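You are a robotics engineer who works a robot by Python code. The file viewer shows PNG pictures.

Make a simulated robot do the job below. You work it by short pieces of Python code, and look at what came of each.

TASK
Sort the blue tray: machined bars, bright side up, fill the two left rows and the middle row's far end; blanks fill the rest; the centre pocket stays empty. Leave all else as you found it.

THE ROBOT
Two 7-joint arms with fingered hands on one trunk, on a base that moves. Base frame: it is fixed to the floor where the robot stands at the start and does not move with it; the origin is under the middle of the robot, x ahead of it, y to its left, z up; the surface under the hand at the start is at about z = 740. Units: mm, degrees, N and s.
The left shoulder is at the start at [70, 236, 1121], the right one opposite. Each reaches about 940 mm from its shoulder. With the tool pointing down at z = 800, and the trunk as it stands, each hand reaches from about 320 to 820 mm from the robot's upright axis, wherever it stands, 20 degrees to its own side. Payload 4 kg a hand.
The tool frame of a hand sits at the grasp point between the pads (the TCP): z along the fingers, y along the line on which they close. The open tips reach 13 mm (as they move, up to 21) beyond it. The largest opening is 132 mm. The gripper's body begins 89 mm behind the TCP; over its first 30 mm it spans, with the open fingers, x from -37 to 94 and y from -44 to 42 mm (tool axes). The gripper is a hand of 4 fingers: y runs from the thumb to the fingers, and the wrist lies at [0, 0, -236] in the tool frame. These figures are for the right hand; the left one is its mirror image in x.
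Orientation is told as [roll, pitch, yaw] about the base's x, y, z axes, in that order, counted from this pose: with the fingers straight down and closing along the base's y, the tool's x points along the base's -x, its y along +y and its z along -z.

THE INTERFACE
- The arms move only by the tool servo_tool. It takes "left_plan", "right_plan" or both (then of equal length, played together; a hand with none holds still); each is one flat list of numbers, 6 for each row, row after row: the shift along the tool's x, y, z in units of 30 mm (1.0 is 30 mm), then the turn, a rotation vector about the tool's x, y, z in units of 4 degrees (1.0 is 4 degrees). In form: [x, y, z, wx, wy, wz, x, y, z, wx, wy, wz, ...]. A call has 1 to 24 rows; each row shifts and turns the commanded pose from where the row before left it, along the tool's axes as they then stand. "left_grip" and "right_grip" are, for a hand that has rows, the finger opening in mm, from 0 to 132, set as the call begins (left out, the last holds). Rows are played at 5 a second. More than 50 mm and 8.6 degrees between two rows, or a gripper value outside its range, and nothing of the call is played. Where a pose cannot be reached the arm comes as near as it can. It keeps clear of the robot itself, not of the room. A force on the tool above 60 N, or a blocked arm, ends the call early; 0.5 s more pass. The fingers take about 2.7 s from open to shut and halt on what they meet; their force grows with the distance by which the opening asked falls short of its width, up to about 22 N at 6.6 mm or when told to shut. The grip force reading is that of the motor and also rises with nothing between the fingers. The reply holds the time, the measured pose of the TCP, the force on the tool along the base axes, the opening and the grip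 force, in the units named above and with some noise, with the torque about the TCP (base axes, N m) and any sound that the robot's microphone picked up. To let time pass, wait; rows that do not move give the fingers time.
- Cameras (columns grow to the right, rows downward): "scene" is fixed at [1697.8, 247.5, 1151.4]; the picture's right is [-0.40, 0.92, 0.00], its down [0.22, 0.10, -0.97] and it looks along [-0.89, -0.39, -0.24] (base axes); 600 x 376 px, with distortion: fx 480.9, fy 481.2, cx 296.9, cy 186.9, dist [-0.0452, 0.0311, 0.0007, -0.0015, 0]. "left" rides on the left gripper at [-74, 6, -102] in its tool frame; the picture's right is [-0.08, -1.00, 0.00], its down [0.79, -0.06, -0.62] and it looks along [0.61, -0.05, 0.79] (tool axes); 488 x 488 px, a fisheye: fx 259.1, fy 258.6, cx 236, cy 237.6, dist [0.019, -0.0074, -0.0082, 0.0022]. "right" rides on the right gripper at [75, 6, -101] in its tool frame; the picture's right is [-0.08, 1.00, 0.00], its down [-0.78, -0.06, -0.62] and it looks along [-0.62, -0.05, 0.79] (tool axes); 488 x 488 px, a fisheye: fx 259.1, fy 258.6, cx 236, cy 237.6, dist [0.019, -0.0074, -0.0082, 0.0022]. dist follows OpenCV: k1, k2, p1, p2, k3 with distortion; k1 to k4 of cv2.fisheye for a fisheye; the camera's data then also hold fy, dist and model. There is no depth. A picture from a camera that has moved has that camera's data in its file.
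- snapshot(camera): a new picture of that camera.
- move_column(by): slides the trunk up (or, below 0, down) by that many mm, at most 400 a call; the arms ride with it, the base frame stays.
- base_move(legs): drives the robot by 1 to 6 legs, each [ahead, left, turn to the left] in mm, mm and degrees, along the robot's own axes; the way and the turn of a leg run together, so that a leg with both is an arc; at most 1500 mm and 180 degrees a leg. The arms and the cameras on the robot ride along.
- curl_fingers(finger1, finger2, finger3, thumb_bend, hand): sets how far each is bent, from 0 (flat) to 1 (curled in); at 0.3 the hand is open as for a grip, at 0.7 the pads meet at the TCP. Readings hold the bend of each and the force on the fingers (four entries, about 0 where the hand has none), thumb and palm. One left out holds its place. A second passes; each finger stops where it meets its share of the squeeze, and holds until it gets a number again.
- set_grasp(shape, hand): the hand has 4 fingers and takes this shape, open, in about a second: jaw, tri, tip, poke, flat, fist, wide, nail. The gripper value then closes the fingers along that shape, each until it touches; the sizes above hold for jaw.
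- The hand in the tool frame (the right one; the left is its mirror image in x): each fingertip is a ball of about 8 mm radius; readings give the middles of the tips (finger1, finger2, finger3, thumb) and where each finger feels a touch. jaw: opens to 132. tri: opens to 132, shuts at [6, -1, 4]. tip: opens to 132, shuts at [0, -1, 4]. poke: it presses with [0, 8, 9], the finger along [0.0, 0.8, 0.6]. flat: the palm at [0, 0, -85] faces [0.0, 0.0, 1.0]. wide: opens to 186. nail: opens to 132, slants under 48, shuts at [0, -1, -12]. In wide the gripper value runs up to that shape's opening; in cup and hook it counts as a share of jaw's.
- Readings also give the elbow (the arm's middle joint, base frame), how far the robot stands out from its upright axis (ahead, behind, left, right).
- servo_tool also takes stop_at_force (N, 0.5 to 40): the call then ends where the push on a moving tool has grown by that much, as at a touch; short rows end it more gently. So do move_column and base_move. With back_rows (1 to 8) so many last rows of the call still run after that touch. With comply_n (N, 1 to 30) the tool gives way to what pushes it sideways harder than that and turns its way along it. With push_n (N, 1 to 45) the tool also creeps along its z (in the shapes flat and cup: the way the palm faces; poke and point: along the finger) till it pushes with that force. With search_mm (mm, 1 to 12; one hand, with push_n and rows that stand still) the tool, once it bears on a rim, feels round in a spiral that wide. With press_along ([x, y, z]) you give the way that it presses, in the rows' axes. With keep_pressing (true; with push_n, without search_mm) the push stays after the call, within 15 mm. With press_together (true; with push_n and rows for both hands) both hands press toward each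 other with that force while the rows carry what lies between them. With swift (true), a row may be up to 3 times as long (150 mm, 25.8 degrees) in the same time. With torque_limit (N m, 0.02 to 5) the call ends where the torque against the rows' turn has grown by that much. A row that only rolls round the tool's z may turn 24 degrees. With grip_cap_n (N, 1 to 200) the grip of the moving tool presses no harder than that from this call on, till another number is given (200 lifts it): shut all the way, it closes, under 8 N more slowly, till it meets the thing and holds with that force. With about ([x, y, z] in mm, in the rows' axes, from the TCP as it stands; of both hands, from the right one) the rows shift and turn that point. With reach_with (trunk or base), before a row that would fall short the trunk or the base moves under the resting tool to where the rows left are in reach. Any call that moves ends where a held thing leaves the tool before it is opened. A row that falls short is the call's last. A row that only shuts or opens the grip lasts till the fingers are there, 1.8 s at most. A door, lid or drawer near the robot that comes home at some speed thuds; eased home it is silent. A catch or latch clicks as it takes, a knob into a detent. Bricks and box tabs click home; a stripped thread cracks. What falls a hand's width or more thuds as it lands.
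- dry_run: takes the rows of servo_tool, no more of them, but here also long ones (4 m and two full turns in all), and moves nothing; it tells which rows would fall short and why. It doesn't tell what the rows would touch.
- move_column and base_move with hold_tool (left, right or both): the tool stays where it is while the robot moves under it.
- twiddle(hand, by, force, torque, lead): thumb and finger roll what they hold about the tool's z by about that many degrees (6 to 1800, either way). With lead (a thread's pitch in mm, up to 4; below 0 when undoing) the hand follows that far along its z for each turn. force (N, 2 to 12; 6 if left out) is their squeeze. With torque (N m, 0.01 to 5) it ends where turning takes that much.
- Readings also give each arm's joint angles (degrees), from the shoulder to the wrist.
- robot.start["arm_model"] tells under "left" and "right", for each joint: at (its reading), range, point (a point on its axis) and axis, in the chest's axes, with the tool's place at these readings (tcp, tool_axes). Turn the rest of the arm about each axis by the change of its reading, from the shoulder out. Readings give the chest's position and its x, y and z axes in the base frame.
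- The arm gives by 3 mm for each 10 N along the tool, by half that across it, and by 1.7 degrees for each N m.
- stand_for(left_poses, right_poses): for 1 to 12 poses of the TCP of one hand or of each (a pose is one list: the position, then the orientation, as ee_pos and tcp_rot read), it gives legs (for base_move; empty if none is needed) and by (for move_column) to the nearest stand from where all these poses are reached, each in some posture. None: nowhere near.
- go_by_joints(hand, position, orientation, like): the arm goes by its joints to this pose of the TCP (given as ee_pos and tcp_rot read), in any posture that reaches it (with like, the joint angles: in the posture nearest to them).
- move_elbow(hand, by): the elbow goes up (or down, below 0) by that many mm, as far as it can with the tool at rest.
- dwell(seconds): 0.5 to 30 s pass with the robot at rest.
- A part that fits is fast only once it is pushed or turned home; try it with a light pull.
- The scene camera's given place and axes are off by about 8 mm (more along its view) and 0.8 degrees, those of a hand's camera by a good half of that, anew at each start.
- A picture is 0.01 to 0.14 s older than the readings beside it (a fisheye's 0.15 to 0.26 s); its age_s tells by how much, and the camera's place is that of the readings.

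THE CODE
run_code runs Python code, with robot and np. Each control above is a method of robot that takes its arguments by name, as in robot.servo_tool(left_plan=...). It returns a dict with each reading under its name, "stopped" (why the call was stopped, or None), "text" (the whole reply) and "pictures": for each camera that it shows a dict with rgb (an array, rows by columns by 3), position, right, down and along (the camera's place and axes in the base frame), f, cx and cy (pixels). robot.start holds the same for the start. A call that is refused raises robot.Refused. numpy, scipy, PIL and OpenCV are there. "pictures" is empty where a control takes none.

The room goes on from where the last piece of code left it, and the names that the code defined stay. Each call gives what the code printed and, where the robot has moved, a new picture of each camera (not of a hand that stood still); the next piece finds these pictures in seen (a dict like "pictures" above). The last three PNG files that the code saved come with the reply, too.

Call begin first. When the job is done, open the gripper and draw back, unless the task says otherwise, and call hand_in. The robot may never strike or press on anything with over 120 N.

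Request:
begin()

```text
The code runs in /workdir/runs/start0.
clock: 0.0
left_ee_pos: [542.7, 36.4, 889.8]
left_tcp_rot: [0.0, 0.1, 0.1]
left_contact_force: [-0.3, 0.6, -0.4]
left_moment: [0.0, 0.0, -0.01]
left_gripper_width: 131.9
left_gripper_force: 0.1
left_shape: jaw
left_bend: [0.3, 0.3, 0.3, 0.3]
left_finger forces: [0.0, 0.1, 0.1, 0.1, 0.0, 0.0]
left_fingertips: [[-23.0, 74.1, 5.5], [0.2, 73.9, 5.1], [22.8, 73.5, 4.9], [-0.1, -75.9, 4.7]]
left_joint angles: [108.3, 13.4, -101.4, 87.7, -83.7, 18.0, -106.5]
left_elbow: [399.9, 285.7, 1222.9]
right_ee_pos: [363.6, -394.8, 939.5]
right_tcp_rot: [0.1, 0.1, 0.0]
right_contact_force: [0.2, 0.1, 0.5]
right_moment: [0.02, 0.01, -0.03]
right_gripper_width: 132.0
right_gripper_force: 0.0
right_shape: jaw
right_bend: [0.3, 0.3, 0.3, 0.3]
right_finger forces: [0.0, 0.1, 0.0, 0.0, 0.0, 0.0]
right_fingertips: [[23.0, 74.2, 4.5], [-0.6, 74.0, 5.1], [-23.6, 73.9, 5.0], [0.1, -74.5, 3.7]]
right_joint angles: [-0.3, 126.3, 5.0, 131.9, -66.6, 28.8, 49.8]
right_elbow: [103.9, -513.8, 1328.1]
trunk travel left (down, up): [-600.0, 340.0]
robot x, y, heading: [3.1, 0.3, -0.0]
stands out: [643.0, 288.0, 355.0, 601.0]
chest position: [3.0, -0.9, 1120.6]
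chest axes: [[1.0, 0.0, -0.0031], [0.0, 1.0, 0.0013], [0.0031, -0.0013, 1.0]]
at 0 s; pictures: scene, right, left
```

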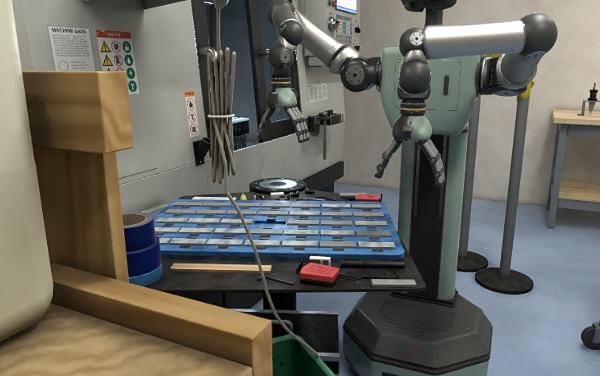

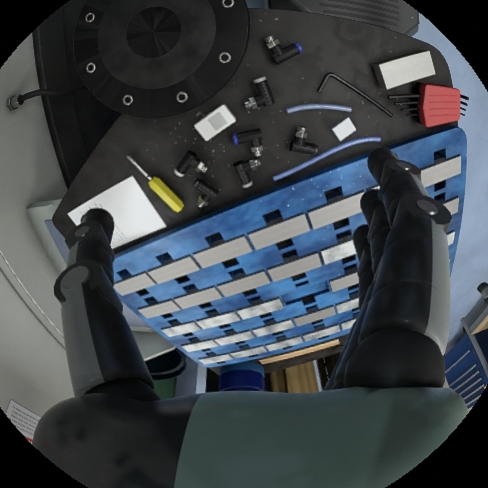

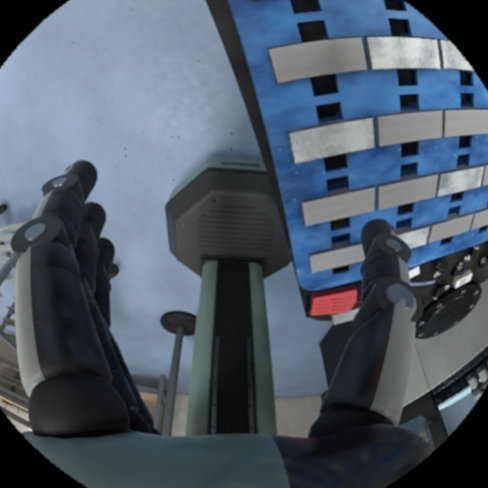

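```python
import cv2, json
from PIL import Image
print(robot.start.keys())
print(robot.start["arm_model"])
P=robot.start["pictures"]
for k,v in P.items():
    print(k,{a:(b if a!='rgb' else b.shape) for a,b in v.items()})
def save(img,name,s=2):
    Image.fromarray(cv2.resize(img,None,fx=s,fy=s,interpolation=cv2.INTER_CUBIC)).save(name)
save(P['scene']['rgb'],'scene.png',2.5)
save(P['right']['rgb'],'r.png',2.5)
save(P['left']['rgb'],'l.png',2.5)
```

```text
dict_keys(['stopped', 'text', 'clock', 'left_ee_pos', 'left_tcp_rot', 'left_contact_force', 'left_moment', 'left_gripper_width', 'left_gripper_force', 'left_shape', 'left_bend', 'left_finger forces', 'left_fingertips', 'left_joint angles', 'left_elbow', 'right_ee_pos', 'right_tcp_rot', 'right_contact_force', 'right_moment', 'right_gripper_width', 'right_gripper_force', 'right_shape', 'right_bend', 'right_finger forces', 'right_fingertips', 'right_joint angles', 'right_elbow', 'trunk travel left (down, up)', 'robot x, y, heading', 'stands out', 'chest position', 'chest axes', 'pictures', 'arm_model'])
{'left': {'at': [108.32, 13.45, -101.39, 87.69, -83.7, 17.98, -106.54], 'range': [[-66.0, 170.0], [-23.0, 147.0], [-147.0, 147.0], [2.0, 144.0], [-84.0, 84.0], [-115.0, 115.0], [-172.0, 172.0]], 'point': [[66.6, 163.8, 0.3], [66.6, 237.0, 0.2], [162.7, 261.3, 32.3], [395.7, 288.0, 103.7], [512.8, 32.2, 85.1], [536.3, 39.0, 10.6], [536.6, 38.9, -44.4]], 'axis': [[0.0, -1.0, 0.0013], [-0.3172, 0.0013, 0.9483], [-0.9223, -0.233, -0.3082], [0.2674, 0.1908, -0.9445], [-0.9103, -0.2713, -0.3126], [-0.2846, 0.9586, -0.0031], [-0.0048, 0.0019, 1.0]], 'slides': [False, False, False, False, False, False, False], 'tcp': [537.5, 38.5, -225.8], 'tool_axes': [[-1.0, 0.0, -0.0048], [0.0, 1.0, -0.0019], [0.0048, -0.0019, -1.0]]}, 'right':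 {'at': [-0.32, 126.29, 4.99, 131.88, -66.57, 28.82, 49.76], 'range': [[-66.0, 170.0], [-23.0, 147.0], [-147.0, 147.0], [2.0, 144.0], [-84.0, 84.0], [-115.0, 115.0], [-172.0, 172.0]], 'point': [[66.6, -160.8, 0.7], [66.6, -234.0, 0.8], [66.7, -317.9, 62.6], [98.4, -512.1, 208.9], [326.8, -368.5, 127.3], [356.1, -393.0, 58.8], [356.4, -393.1, 3.8]], 'axis': [[0.0, -1.0, 0.0013], [-1.0, 0.0, 0.0026], [0.0015, -0.8052, 0.5929], [-0.085, 0.5907, 0.8024], [0.6662, -0.5651, 0.4866], [0.646, 0.7633, 0.002], [0.0052, -0.0018, -1.0]], 'slides': [False, False, False, False, False, False, False], 'tcp': [357.3, -393.5, -177.6], 'tool_axes': [[-1.0, 0.0001, -0.0052], [0.0001, 1.0, -0.0018], [0.0052, -0.0018, -1.0]]}}
scene {'position': array([1697.8,  247.5, 1151.4]), 'right': array([-0.3992,  0.9169,  0.    ]), 'down': array([ 0.2205,  0.096 , -0.9706]), 'along': array([-0.8899, -0.3875, -0.2405]), 'f': 480.9, 'cx': 296.9, 'cy': 186.9, 'fy': 481.2, 'dist': array([-0.0452,  0.0311,  0.0007, -0.0015,  0.    ]), 'model': 'radial', 'age_s': 0.105, 'rgb': (376, 600, 3)}
right {'position': array([ 287.5, -389.1, 1040. ]), 'right': array([0.0766, 0.9971, 0.0013]), 'down': array([ 0.7854, -0.0611,  0.6159]), 'along': array([ 0.6142, -0.046 , -0.7878]), 'f': 259.1, 'cx': 236.0, 'cy': 237.6, 'fy': 258.6, 'dist': array([ 0.019 , -0.0074, -0.0082,  0.0022]), 'model': 'fisheye', 'age_s': 0.223, 'rgb': (488, 488, 3)}
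left {'position': array([617.9,  41.2, 993.8]), 'right': array([ 0.0769, -0.997 , -0.    ]), 'down': array([-0.7841, -0.0606,  0.6177]), 'along': array([-0.6158, -0.0475, -0.7864]), 'f': 259.1, 'cx': 236.0, 'cy': 237.6, 'fy': 258.6, 'dist': array([ 0.019 , -0.0074, -0.0082,  0.0022]), 'model': 'fisheye', 'age_s': 0.229, 'rgb': (488, 488, 3)}
at 0 s; pictures: scene.png, r.png, l.png
```

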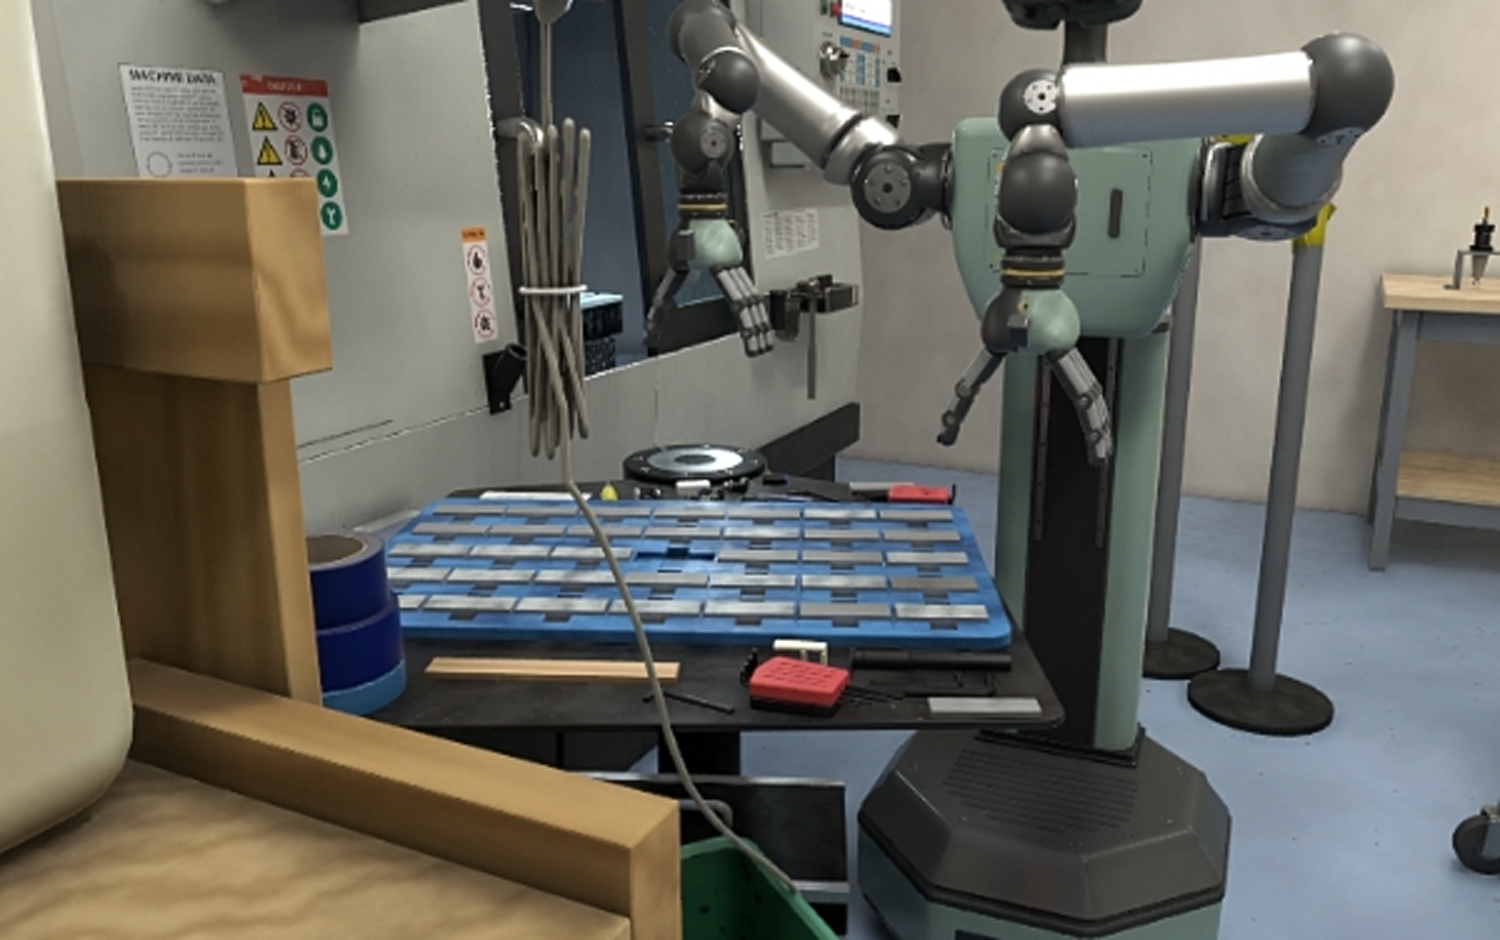

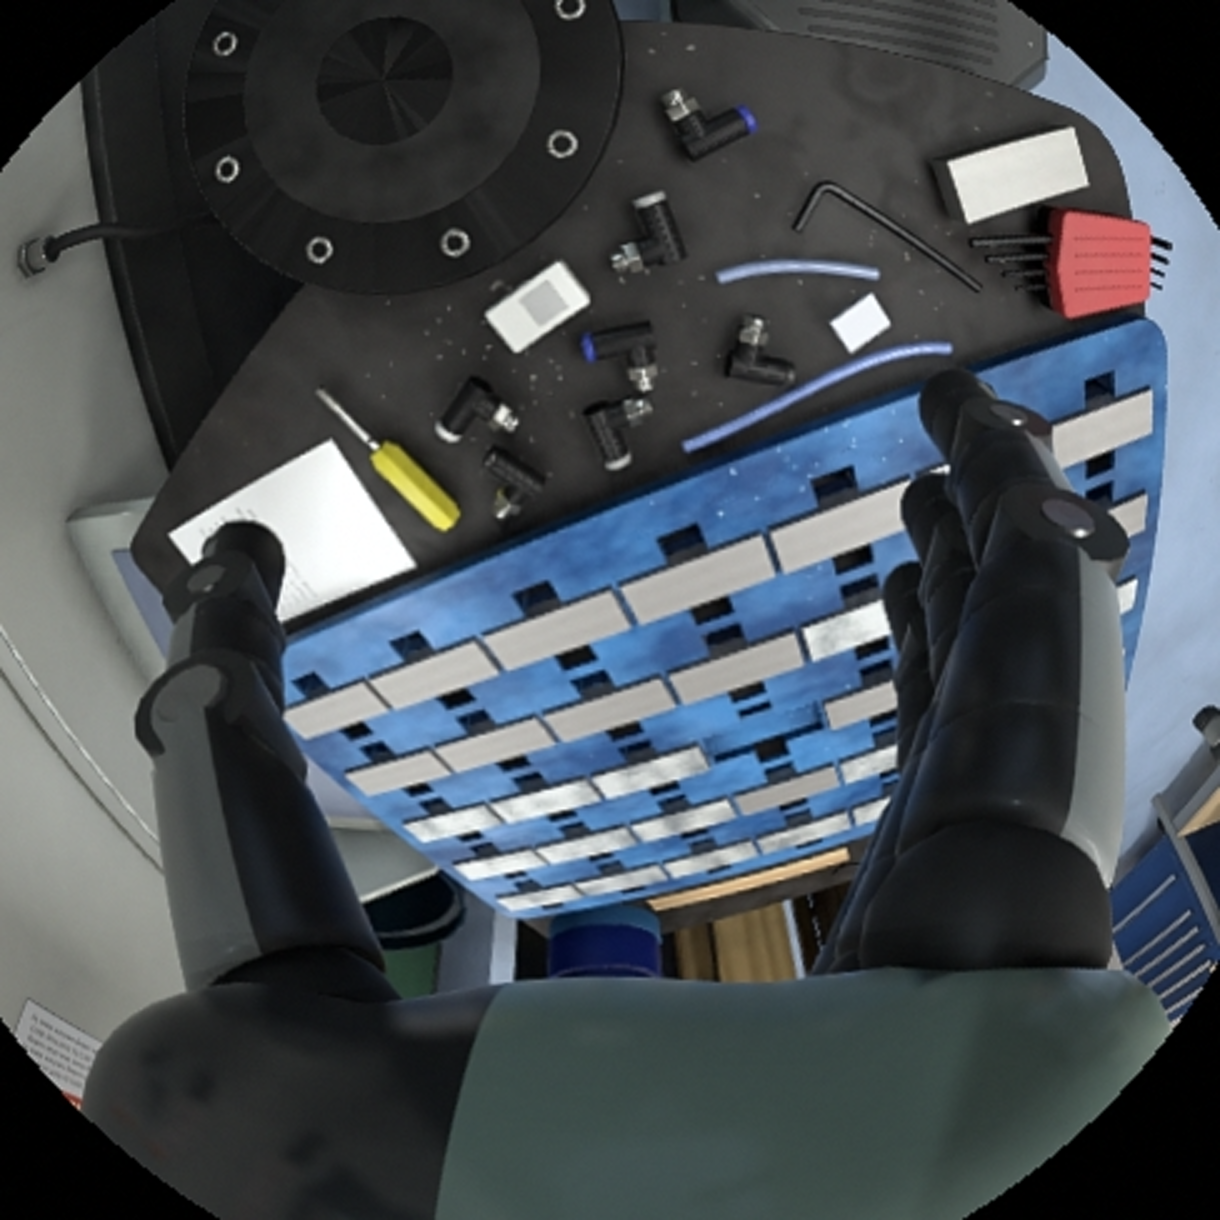

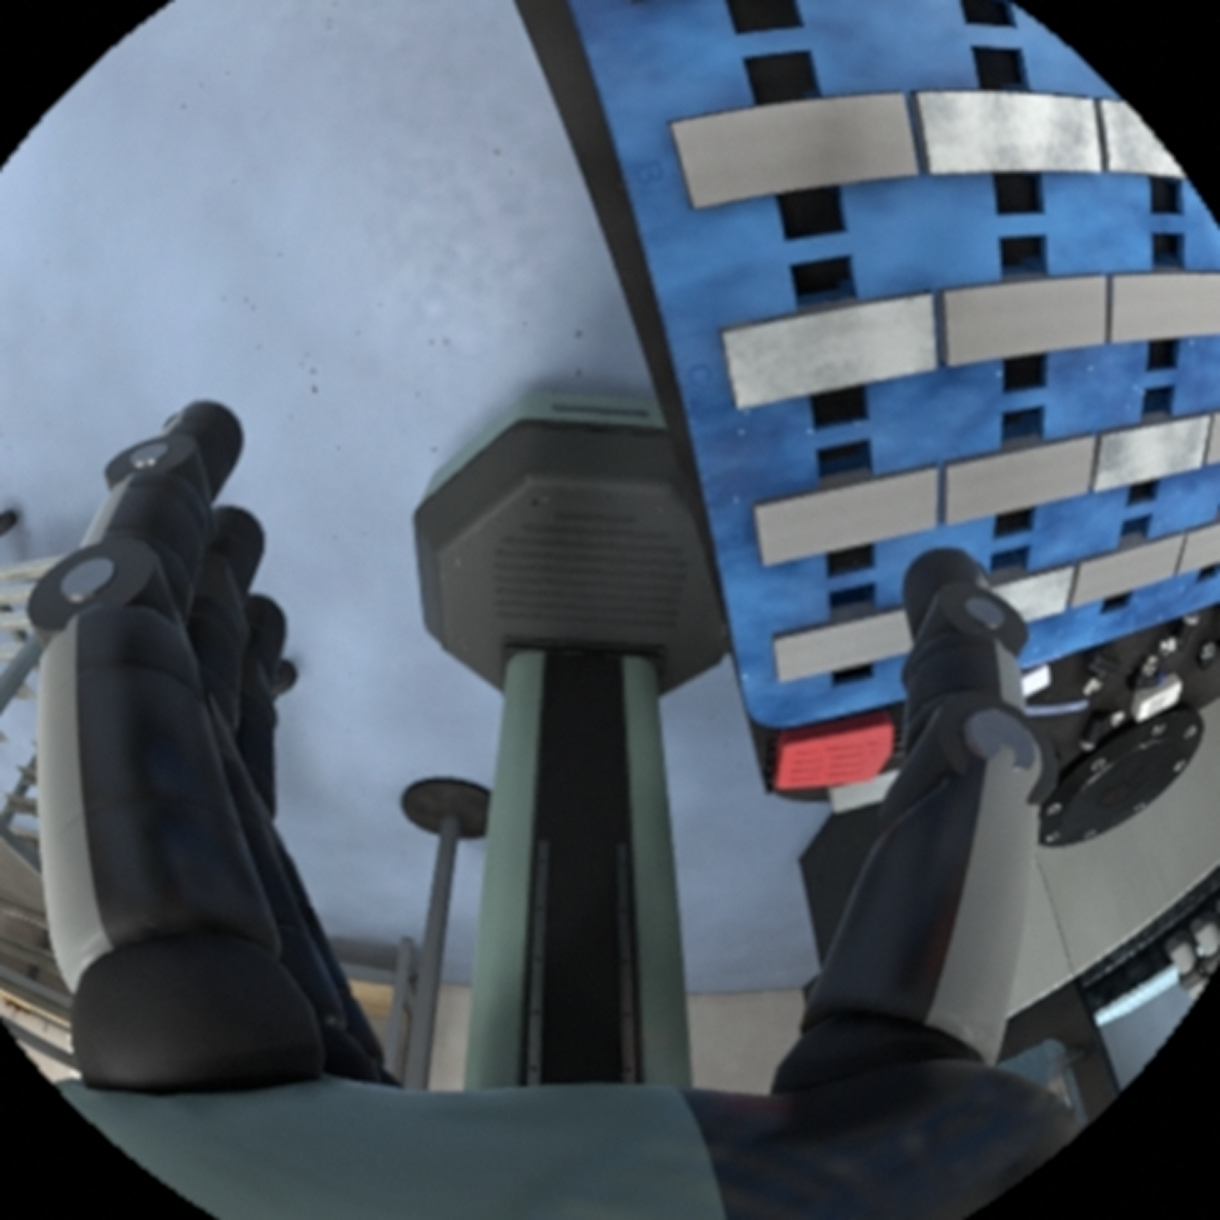

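```python
from scipy.spatial.transform import Rotation as Rot
def proj(pic,X):
    X=np.asarray(X,float); sh=X.shape[:-1]; X=X.reshape(-1,3)-pic['position']
    x=X@pic['right'];y=X@pic['down'];z=X@pic['along']
    d=pic['dist']
    if pic['model']=='fisheye':
        r=np.hypot(x,y); th=np.arctan2(r,z)
        td=th*(1+d[0]*th**2+d[1]*th**4+d[2]*th**6+d[3]*th**8)
        s=td/np.maximum(r,1e-9)
        u=pic['f']*x*s+pic['cx']; v=pic['fy']*y*s+pic['cy']
        u[th>1.35]=-1000
    else:
        a=x/z;b=y/z;r2=a*a+b*b
        k=1+d[0]*r2+d[1]*r2**2+d[4]*r2**3
        u=pic['f']*(a*k+2*d[2]*a*b+d[3]*(r2+2*a*a))+pic['cx']
        v=pic['fy']*(b*k+d[2]*(r2+2*b*b)+2*d[3]*a*b)+pic['cy']
    return np.stack([u,v],-1).reshape(sh+(2,))
def ray(pic,u,v):
    d=pic['dist']
    a=(u-pic['cx'])/pic['f'];b=(v-pic['cy'])/pic['fy']
    if pic['model']=='fisheye':
        td=np.hypot(a,b);th=td
        for _ in range(20):
            th=td/(1+d[0]*th**2+d[1]*th**4+d[2]*th**6+d[3]*th**8)
        s=np.sin(th)/max(td,1e-9); c=np.array([a*s,b*s,np.cos(th)])
    else:
        K=np.array([[pic['f'],0,pic['cx']],[0,pic['fy'],pic['cy']],[0,0,1]])
        p=cv2.undistortPoints(np.array([[[u,v]]],float),K,d)[0,0]; c=np.array([p[0],p[1],1]);c/=np.linalg.norm(c)
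    w=c[0]*pic['right']+c[1]*pic['down']+c[2]*pic['along']
    return w/np.linalg.norm(w)
def onz(pic,u,v,z):
    w=ray(pic,u,v);return pic['position']+w*(z-pic['position'][2])/w[2]
def tri(obs):
    A=np.zeros((3,3));b=np.zeros(3)
    for pic,u,v in obs:
        w=ray(pic,u,v);M=np.eye(3)-np.outer(w,w);A+=M;b+=M@pic['position']
    X=np.linalg.solve(A,b)
    return X,[np.round(proj(p,X)-[u,v],1) for p,u,v in obs]
def ortho(pic,z,x0=200,x1=950,y0=-750,y1=100,s=1.4,grid=50):
    # up=+x, left=+y
    H=int((x1-x0)*s);W=int((y1-y0)*s)
    jj,ii=np.meshgrid(np.arange(W),np.arange(H))
    X=np.stack([x1-ii/s,y1-jj/s,np.full(ii.shape,z,float)],-1)
    uv=proj(pic,X).astype(np.float32)
    im=cv2.remap(pic['rgb'],uv[...,0],uv[...,1],cv2.INTER_CUBIC)
    if grid:
        for x in range(int(np.ceil(x0/grid))*grid,int(x1)+1,grid):
            i=int((x1-x)*s);cv2.line(im,(0,i),(12,i),(255,255,0),1);cv2.putText(im,str(x),(14,i+4),0,0.4,(255,255,0),1)
            for y in range(int(np.ceil(y0/grid))*grid,int(y1)+1,grid):
                cv2.circle(im,(int((y1-y)*s),i),1,(255,0,0),-1)
        for y in range(int(np.ceil(y0/grid))*grid,int(y1)+1,grid):
            j=int((y1-y)*s);cv2.line(im,(j,0),(j,12),(255,255,0),1);cv2.putText(im,str(y),(j-14,24),0,0.4,(255,255,0),1)
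    return im
for k in P: Image.fromarray(ortho(P[k],760,x1=1100,y0=-800,s=1.2)).save('o_'+k+'.png')
```

```text
at 0 s; pictures: o_scene.png, o_right.png, o_left.png
```

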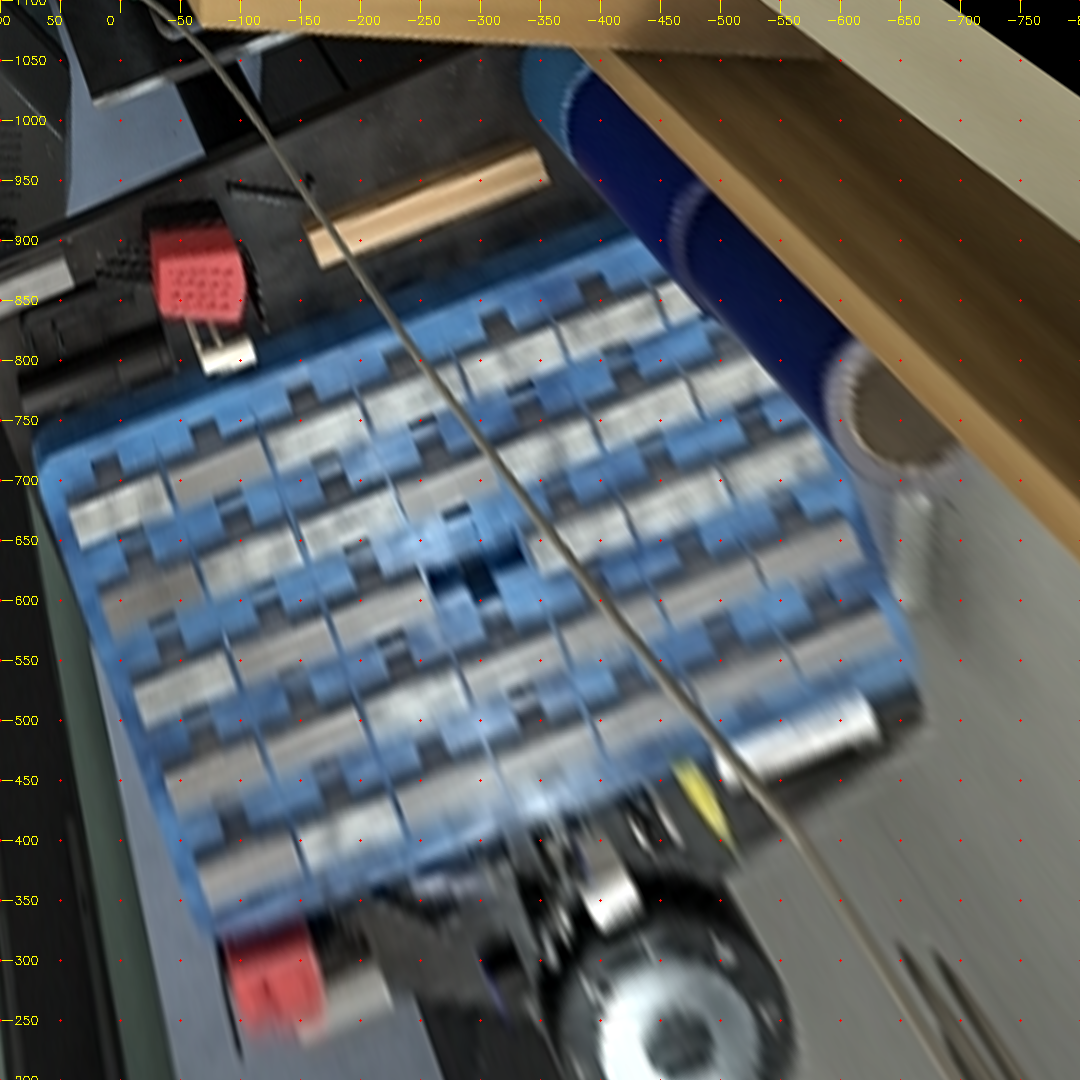

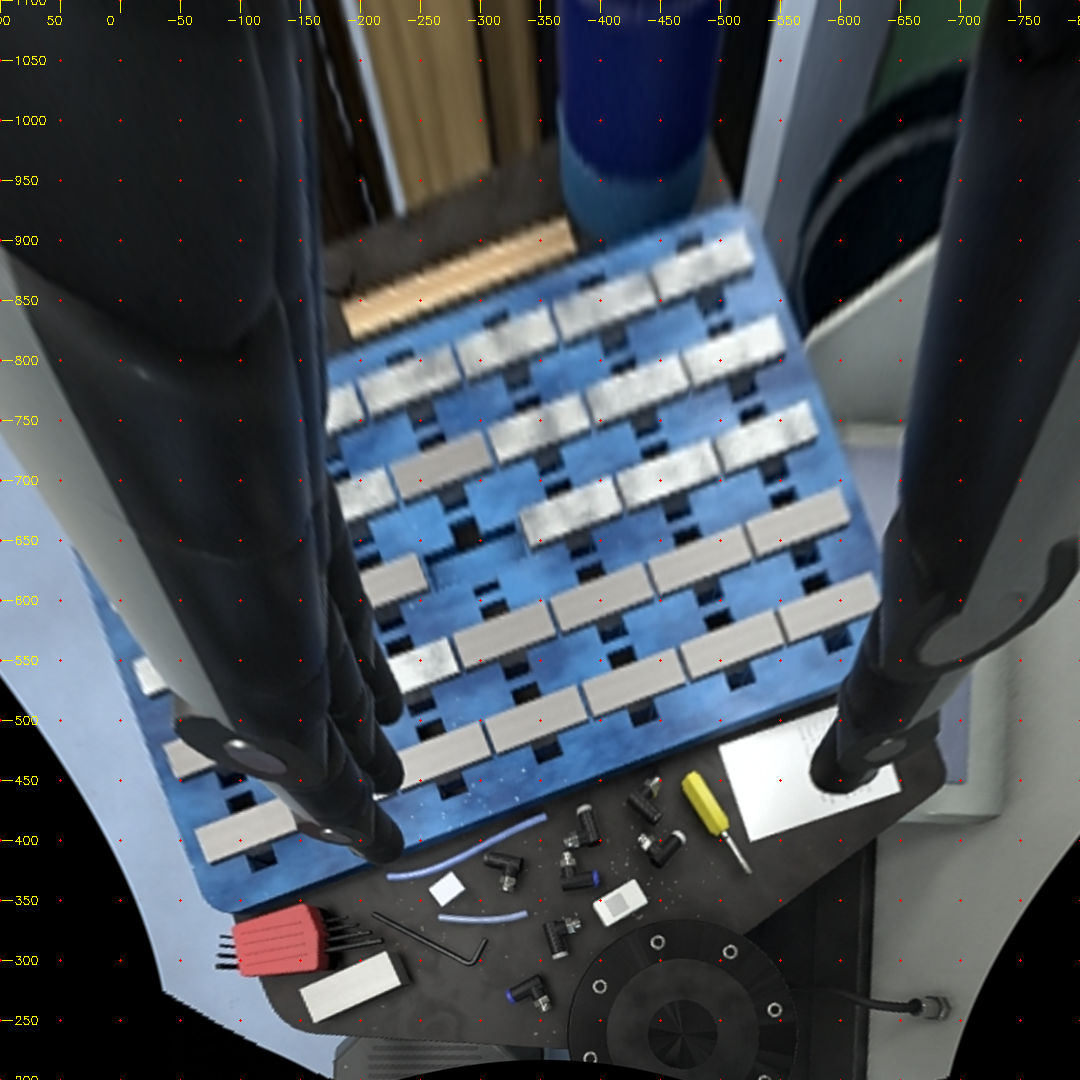

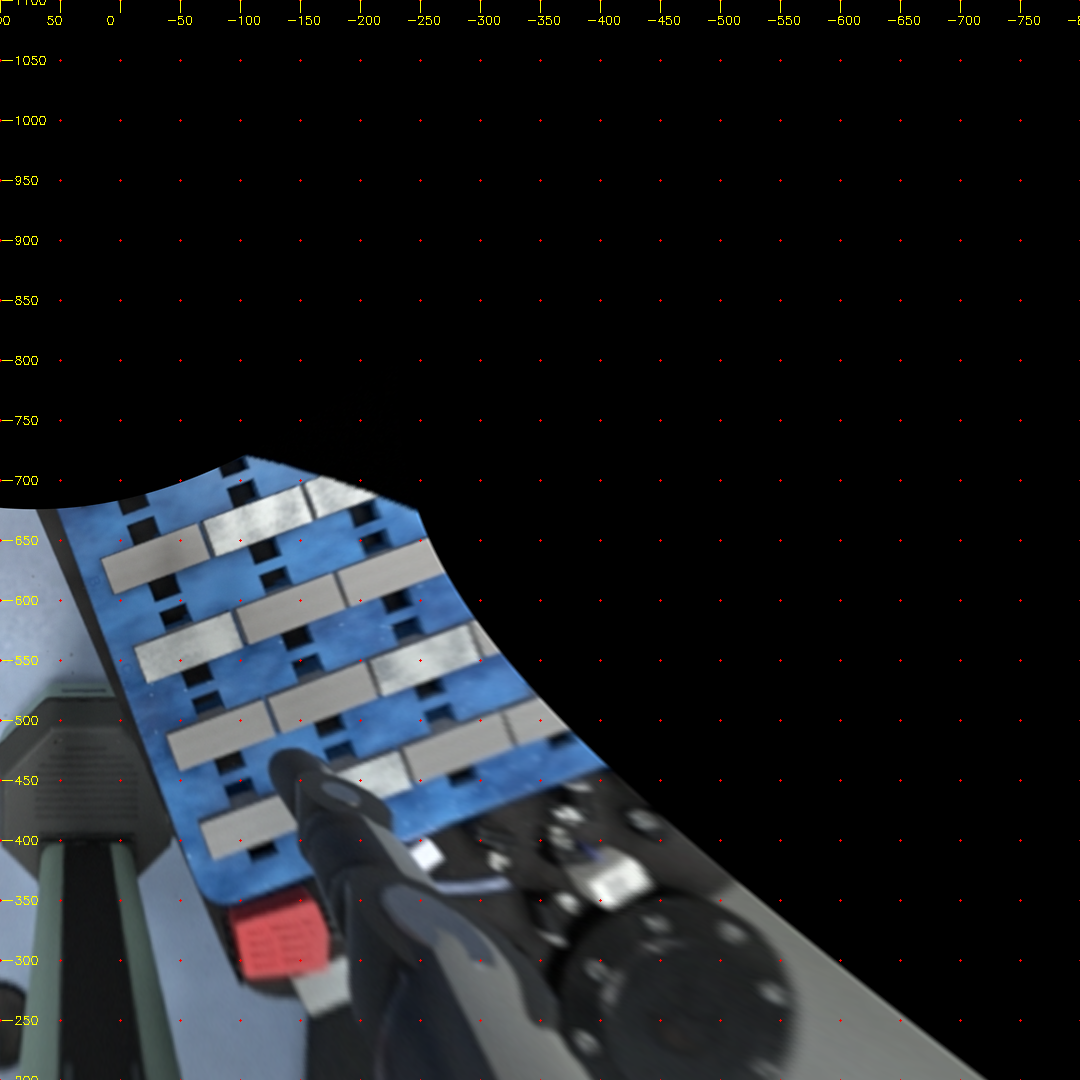

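```python
R0=np.diag([-1.,1,-1])
def Rof(rpy): return Rot.from_euler('xyz',rpy,degrees=True).as_matrix()@R0
def rpyof(R): return Rot.from_matrix(R@R0).as_euler('xyz',degrees=True)
last=robot.start
def upd(r):
    global last
    last=r
    if r.get('stopped'): print('STOPPED:',r['stopped'])
    return r
def pose(h,r=None):
    r=r or last
    return np.array(r[h+'_ee_pos'],float),Rof(r[h+'_tcp_rot'])
def rows_between(p0,Ra,p1,Rb,step=25,astep=6,n=None):
    rv=Rot.from_matrix(Ra.T@Rb).as_rotvec()
    if n is None: n=max(1,int(np.ceil(max(np.linalg.norm(p1-p0)/step,np.degrees(np.linalg.norm(rv))/astep))))
    rows=[];R=Ra.copy();dR=Rot.from_rotvec(rv/n).as_matrix()
    for i in range(n):
        rows.append(list(R.T@(p1-p0)/n/30)+list(np.degrees(rv/n)/4));R=R@dR
    return rows
def flat(rows): return [float(x) for r in rows for x in r]
def st(h,r=None):
    r=r or last
    print(h,'t',r['clock'],'pos',r[h+'_ee_pos'],'rot',r[h+'_tcp_rot'],'F',r[h+'_contact_force'],'M',r[h+'_moment'],'w',r[h+'_gripper_width'],'gf',r[h+'_gripper_force'],'ff',r[h+'_finger forces'])
def move(h,p,rpy=None,step=25,astep=6,**kw):
    p0,Ra=pose(h);Rb=Ra if rpy is None else Rof(rpy)
    rows=rows_between(p0,Ra,np.array(p,float),Rb,step,astep)
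    for i in range(0,len(rows),24):
        r=upd(robot.servo_tool(**{h+'_plan':flat(rows[i:i+24])},**kw))
        if r['stopped']: break
    return r
def dry(h,p,rpy):
    p0,Ra=pose(h)
    rows=rows_between(p0,Ra,np.array(p,float),Rof(rpy),n=12)
    return robot.dry_run(**{h+'_plan':flat(rows)})['text']
for nm,p in dict(A2=(725,-90),B1=(635,-25),C1=(560,-55),B4=(710,-265),D3=(545,-255),E2=(445,-190)).items():
    for yaw in (-70.6,109.4):
        print('right',nm,yaw,dry('right',[*p,755],[0,0,yaw]))
for nm,p in dict(B1=(635,-25),C1=(560,-55)).items():
    for yaw in (-70.6,109.4):
        print('left',nm,yaw,dry('left',[*p,755],[0,0,yaw]))
print(dry('left',[500,300,930],[0,0,0]))
```

```text
right A2 -70.6 right hand would fall short: row 7, 8, 9, 10, 11, 12 (row 7: joint 1, 2 at its end (1 is at the shoulder); short by 9.0 mm and 1.0 degrees; another posture of the arm reaches the last pose; with reach_with the robot looks for a place from which the rows are in reach)
right fingertips at the last pose, as now bent (base frame): [[786.0, -44.0, 751.0], [793.0, -66.0, 751.0], [801.0, -88.0, 751.0], [653.0, -116.0, 752.0]]
right A2 109.4 right hand would fall short: row 7, 8, 9, 10, 11, 12 (row 7: joint 1, 2 at its end (1 is at the shoulder); short by 9.0 mm and 2.0 degrees; another posture of the arm reaches the last pose; with reach_with the robot looks for a place from which the rows are in reach)
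right fingertips at the last pose, as now bent (base frame): [[661.0, -137.0, 751.0], [654.0, -115.0, 751.0], [646.0, -93.0, 751.0], [794.0, -66.0, 752.0]]
right B1 -70.6 right hand would fall short: row 8, 9, 10, 11, 12 (row 8: joint 1, 2 at its end (1 is at the shoulder); short by 43.0 mm and 6.0 degrees; another posture of the arm reaches the last pose; with reach_with the robot looks for a place from which the rows are in reach)
right fingertips at the last pose, as now bent (base frame): [[696.0, 21.0, 751.0], [703.0, -1.0, 751.0], [711.0, -23.0, 751.0], [563.0, -51.0, 752.0]]
right B1 109.4 right hand would fall short: row 8, 9, 10, 11, 12 (row 8: joint 1, 2 at its end (1 is at the shoulder); short by 43.0 mm and 10.0 degrees; the last pose is in reach with the trunk moved by -50.0 mm; with reach_with the robot looks for a place from which the rows are in reach)
right fingertips at the last pose, as now bent (base frame): [[571.0, -72.0, 750.0], [564.0, -50.0, 750.0], [556.0, -29.0, 750.0], [704.0, -1.0, 752.0]]
right C1 -70.6 right hand would fall short: row 9, 10, 11, 12 (row 9: joint 1, 2 at its end (1 is at the shoulder); short by 38.0 mm and 6.0 degrees; the last pose is in reach with the trunk moved by -50.0 mm; with reach_with the robot looks for a place from which the rows are in reach)
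right fingertips at the last pose, as now bent (base frame): [[621.0, -9.0, 751.0], [629.0, -31.0, 751.0], [636.0, -53.0, 751.0], [488.0, -80.0, 752.0]]
right C1 109.4 right hand would fall short: row 9, 10, 11, 12 (row 9: joint 1, 2 at its end (1 is at the shoulder); short by 37.0 mm and 10.0 degrees; the last pose is in reach with the trunk moved by -50.0 mm; with reach_with the robot looks for a place from which the rows are in reach)
right fingertips at the last pose, as now bent (base frame): [[497.0, -102.0, 750.0], [489.0, -80.0, 750.0], [481.0, -59.0, 750.0], [629.0, -31.0, 752.0]]
right B4 -70.6 right hand would fall short: row 9, 10, 11, 12 (row 9: joint 1, 2 at its end (1 is at the shoulder); short by 14.0 mm and 2.0 degrees; another posture of the arm reaches the last pose; with reach_with the robot looks for a place from which the rows are in reach)
right fingertips at the last pose, as now bent (base frame): [[771.0, -219.0, 751.0], [779.0, -241.0, 751.0], [786.0, -263.0, 751.0], [638.0, -291.0, 752.0]]
right B4 109.4 right hand would fall short: row 9, 10, 11, 12 (row 9: joint 1, 2 at its end (1 is at the shoulder); short by 14.0 mm and 3.0 degrees; another posture of the arm reaches the last pose; with reach_with the robot looks for a place from which the rows are in reach)
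right fingertips at the last pose, as now bent (base frame): [[646.0, -312.0, 752.0], [639.0, -290.0, 752.0], [631.0, -269.0, 752.0], [779.0, -241.0, 753.0]]
right D3 -70.6 every row is in reach
right fingertips at the last pose, as now bent (base frame): [[606.0, -209.0, 751.0], [613.0, -231.0, 751.0], [621.0, -253.0, 751.0], [473.0, -280.0, 752.0]]
right D3 109.4 every row is in reach
right fingertips at the last pose, as now bent (base frame): [[481.0, -302.0, 751.0], [474.0, -280.0, 751.0], [466.0, -258.0, 750.0], [614.0, -231.0, 752.0]]
right E2 -70.6 every row is in reach
right fingertips at the last pose, as now bent (base frame): [[506.0, -144.0, 751.0], [513.0, -166.0, 751.0], [521.0, -188.0, 751.0], [373.0, -216.0, 752.0]]
right E2 109.4 every row is in reach
right fingertips at the last pose, as now bent (base frame): [[382.0, -237.0, 750.0], [374.0, -215.0, 750.0], [366.0, -194.0, 750.0], [514.0, -166.0, 752.0]]
left B1 -70.6 every row is in reach
left fingertips at the last pose, as now bent (base frame): [[712.0, -22.0, 753.0], [704.0, 0.0, 753.0], [697.0, 22.0, 753.0], [563.0, -50.0, 753.0]]
left B1 109.4 every row is in reach
left fingertips at the last pose, as now bent (base frame): [[557.0, -27.0, 753.0], [565.0, -49.0, 753.0], [572.0, -71.0, 753.0], [706.0, 1.0, 754.0]]
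left C1 -70.6 every row is in reach
left fingertips at the last pose, as now bent (base frame): [[637.0, -52.0, 753.0], [629.0, -30.0, 753.0], [622.0, -8.0, 753.0], [488.0, -79.0, 753.0]]
left C1 109.4 every row is in reach
left fingertips at the last pose, as now bent (base frame): [[482.0, -57.0, 752.0], [490.0, -79.0, 752.0], [497.0, -101.0, 753.0], [631.0, -29.0, 754.0]]
every row is in reach
left fingertips at the last pose, as now bent (base frame): [[523.0, 375.0, 927.0], [500.0, 375.0, 927.0], [477.0, 375.0, 926.0], [500.0, 225.0, 928.0]]
at 0 s; pictures: scene
```

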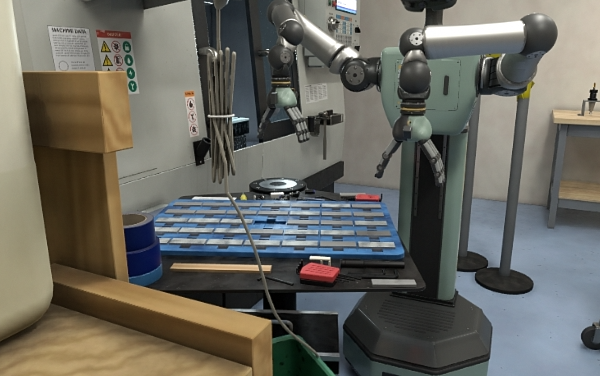

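```python
from scipy.optimize import least_squares
AM=robot.start['arm_model']
def fk(h,q,chest=None):
    m=AM[h];R=np.eye(3);t=np.zeros(3);pts=[]
    for i in range(7):
        p=np.array(m['point'][i]);a=np.array(m['axis'][i]);a=a/np.linalg.norm(a)
        pts.append(R@p+t)
        Ri=Rot.from_rotvec(a*np.radians(q[i]-m['at'][i])).as_matrix()
        t=t+R@(p-Ri@p);R=R@Ri
    tcp=R@np.array(m['tcp'])+t;Rt=R@np.array(m['tool_axes']).T
    C=np.array(last['chest axes']).T;c=np.array(last['chest position']) if chest is None else np.array(chest)
    return C@tcp+c,C@Rt,[C@p+c for p in pts]
print(fk('right',last['right_joint angles']))
def iks(h,p,rpy,chest=None,n=25,seed=0):
    rg=np.array(AM[h]['range']);Rt=Rof(rpy);rs=np.random.RandomState(seed);out=[]
    mid=rg.mean(1);hw=(rg[:,1]-rg[:,0])/2
    def res(q):
        a,b,_=fk(h,q,chest)
        return np.r_[a-p,np.degrees(Rot.from_matrix(b.T@Rt).as_rotvec())*3,0.5*((q-mid)/hw)**3]
    for k in range(n):
        s=least_squares(res,mid+hw*rs.uniform(-.8,.8,7),bounds=(rg[:,0],rg[:,1]),max_nfev=60)
        if np.linalg.norm(s.fun[:6])<1.5 and all(np.abs(s.x-o).max()>15 for o in out): out.append(s.x)
    return out
for ch in (1120,1050):
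  for nm,p in dict(A2=(725,-90),B1=(635,-25),E2=(445,-190)).items():
    for q in iks('right',np.array([*p,755.]),[0,0,-70.6],[3,-1,ch],n=8):
        print(ch,nm,np.round(q),np.round(fk('right',q,[3,-1,ch])[2][3]))
r=move('left',[500,300,930],[0,0,0]);st('left');print(r['left_joint angles'],r['chest position'])
```

```text
(array([ 359.70722332, -394.27640869,  941.49421529]), array([[-1.00001533e+00,  6.61749243e-04,  2.35433628e-03],
       [ 6.72136765e-04,  1.00000143e+00, -1.27769245e-03],
       [-2.35500948e-03, -1.27663714e-03, -1.00001720e+00]]), [array([  69.60217, -161.70091, 1120.8845 ]), array([  69.60247831, -234.90104   , 1120.88934   ]), array([  69.87260257, -318.87061161, 1182.59471416]), array([ 101.97491351, -513.232057  , 1328.59353292]), array([ 330.08996277, -369.45486864, 1246.50777777]), array([ 359.17997976, -393.8999086 , 1177.89823763]), array([ 359.32346839, -393.97117988, 1122.89725114])])
1120 A2 [ 63.  -9.  -1.  31. -36. -96.  24.] [ 390. -183.  992.]
1120 B1 [  93.   -1. -111.   51.  -76.   15.  124.] [ 417. -200. 1126.]
1120 B1 [  43.  -11.  -25.   67.   24. -113.  -17.] [ 321. -156.  892.]
1120 E2 [ 101.   41. -114.  118.  -71.   -1.  146.] [ 349. -439. 1160.]
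1050 A2 [  62.  -11.  -12.   44.   19. -108.  -22.] [ 384. -163.  918.]
1050 B1 [ 105.   -1. -121.   58.  -71.   29.  131.] [ 408. -201. 1125.]
1050 E2 [ 115.   40. -118.  122.  -70.   10.  149.] [ 334. -437. 1157.]
left t 3.3 pos [500.7, 301.9, 933.8] rot [0.1, 0.1, 0.1] F [-0.3, -0.6, 0.0] M [-0.03, 0.02, -0.02] w 131.9 gf 0.0 ff [0.0, 0.0, 0.1, 0.0, 0.0, 0.0]
[134.8, 46.9, -129.4, 108.9, -76.7, 26.0, -125.3] [2.4, 0.3, 1118.6]
at 3 s; pictures: scene, left
```

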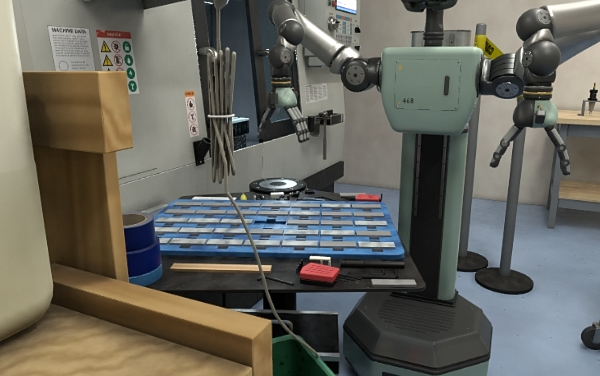

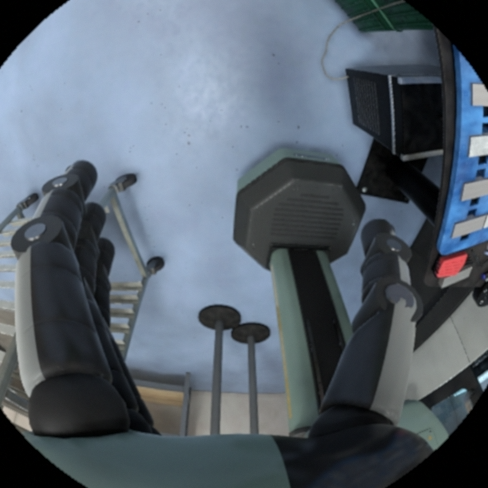

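```python
def snap(c):
    r=robot.snapshot(camera=c); return r['pictures'][c]
print(dry('left',[520,280,980],[0,40,110]))
r=move('left',[520,280,980],[0,40,110]);st('left');print(r['left_joint angles'])
robot.dwell(seconds=0.5)
L1=snap('left');save(L1['rgb'],'l.png',2.5);print(L1['position'],L1['along'])
```

```text
every row is in reach
left fingertips at the last pose, as now bent (base frame): [[444.0, 268.0, 960.0], [450.0, 251.0, 975.0], [456.0, 235.0, 990.0], [591.0, 303.0, 976.0]]
left t 8.4 pos [518.1, 279.8, 978.7] rot [0.2, 40.3, 109.9] F [-0.7, 0.2, 0.5] M [0.0, 0.02, 0.03] w 131.9 gf 0.0 ff [0.0, 0.0, 0.0, 0.1, 0.0, 0.0]
[123.1, 75.9, -110.5, 110.1, -61.4, 32.9, -23.7]
[ 474.1  392.2 1008.2] [ 0.374  -0.9048 -0.2036]
at 9 s; pictures: scene, left, l.png
```

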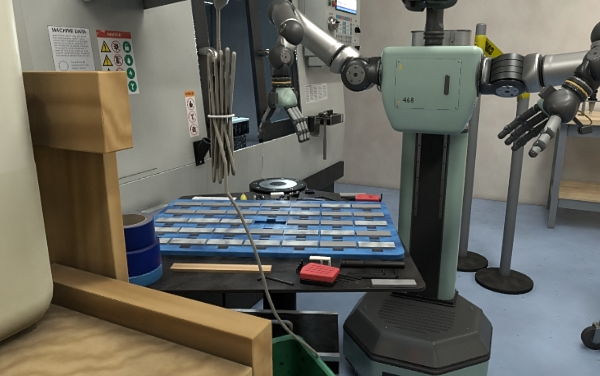

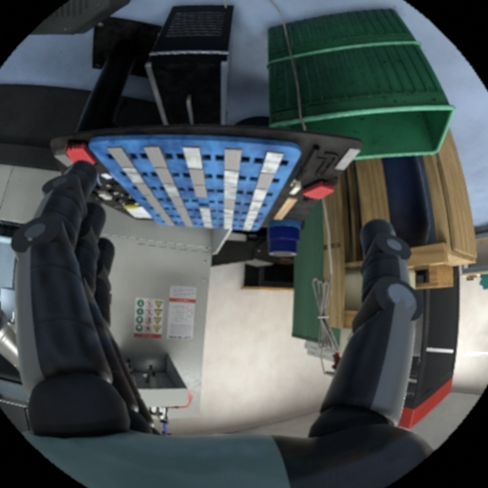

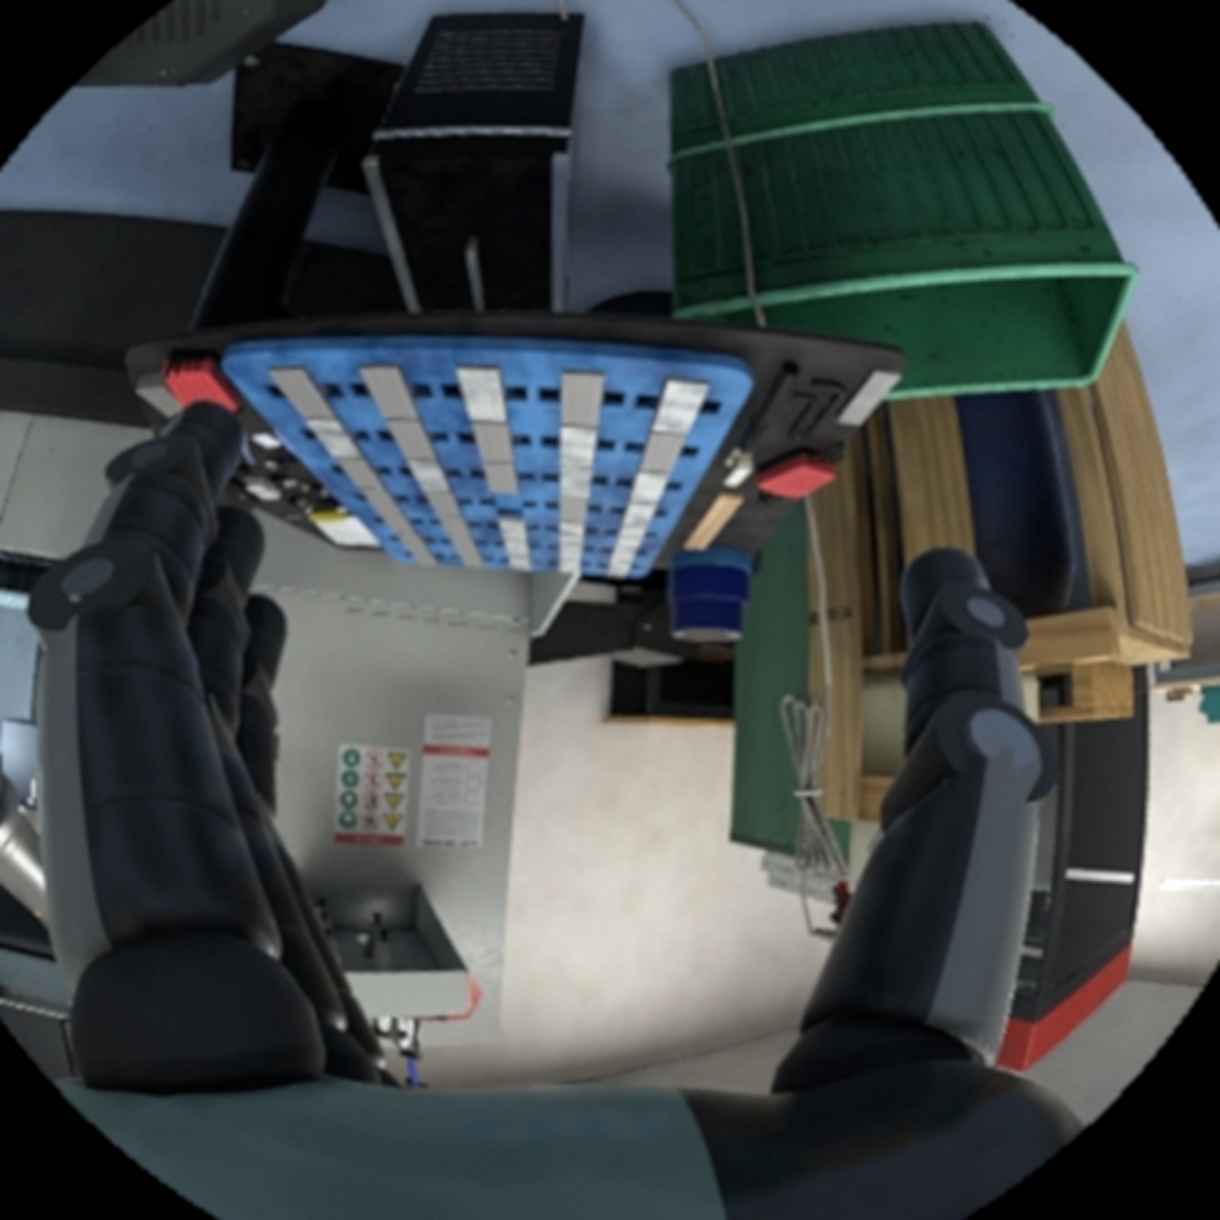

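```python
S=P['scene']
print('cord',tri([(S,221,116),(L1,806/2.5,793/2.5)]))
print('poster',tri([(S,241/2.5,76/2.5),(L1,405/2.5,845/2.5)]))
print('poster2',tri([(S,120/2.5,64/2.5),(L1,483/2.5,848/2.5)]))
print('tape top',tri([(S,325/2.5,548/2.5),(L1,705/2.5,633/2.5)]))
print(dry('left',[520,280,980],[0,55,60]))
r=move('left',[520,280,980],[0,55,60]);st('left');print(r['left_joint angles'])
robot.dwell(seconds=0.5)
L2=snap('left');save(L2['rgb'][::-1,::-1].copy(),'l.png',2.5);print(L2['position'],L2['along'])
```

```text
cord (array([1005.26974165, -192.7059878 , 1076.08013713]), [array([ 0. , -1.8]), array([ 0.1, -1. ])])
poster (array([ 635.03760899, -828.75903696, 1256.48243962]), [array([-0. , -0.1]), array([-0. , -0.1])])
poster2 (array([ 787.76217191, -835.5863514 , 1258.99920775]), [array([-0. , -0.2]), array([-0. , -0.1])])
tape top (array([ 998.49041658, -417.94309986,  860.84235422]), [array([-0., -0.]), array([-0., -0.])])
left hand would fall short: row 12 (row 12: joint 3 at its end (1 is at the shoulder); short by 1.0 mm and 4.0 degrees; another posture of the arm reaches the last pose; with reach_with the robot looks for a place from which the rows are in reach)
left fingertips at the last pose, as now bent (base frame): [[461.0, 324.0, 958.0], [454.0, 313.0, 977.0], [448.0, 301.0, 996.0], [585.0, 239.0, 977.0]]
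left t 11.2 pos [519.5, 280.2, 979.7] rot [0.6, 53.6, 64.6] F [0.4, -0.8, -1.0] M [0.01, -0.01, -0.03] w 132.0 gf 0.0 ff [0.1, 0.0, 0.0, 0.1, 0.0, 0.1]
[125.0, 40.2, -146.1, 72.4, -68.1, 87.8, -90.4]
[570.2 396.3 979.9] [-0.3916 -0.9196  0.0297]
at 12 s; pictures: scene, left, l.png
```

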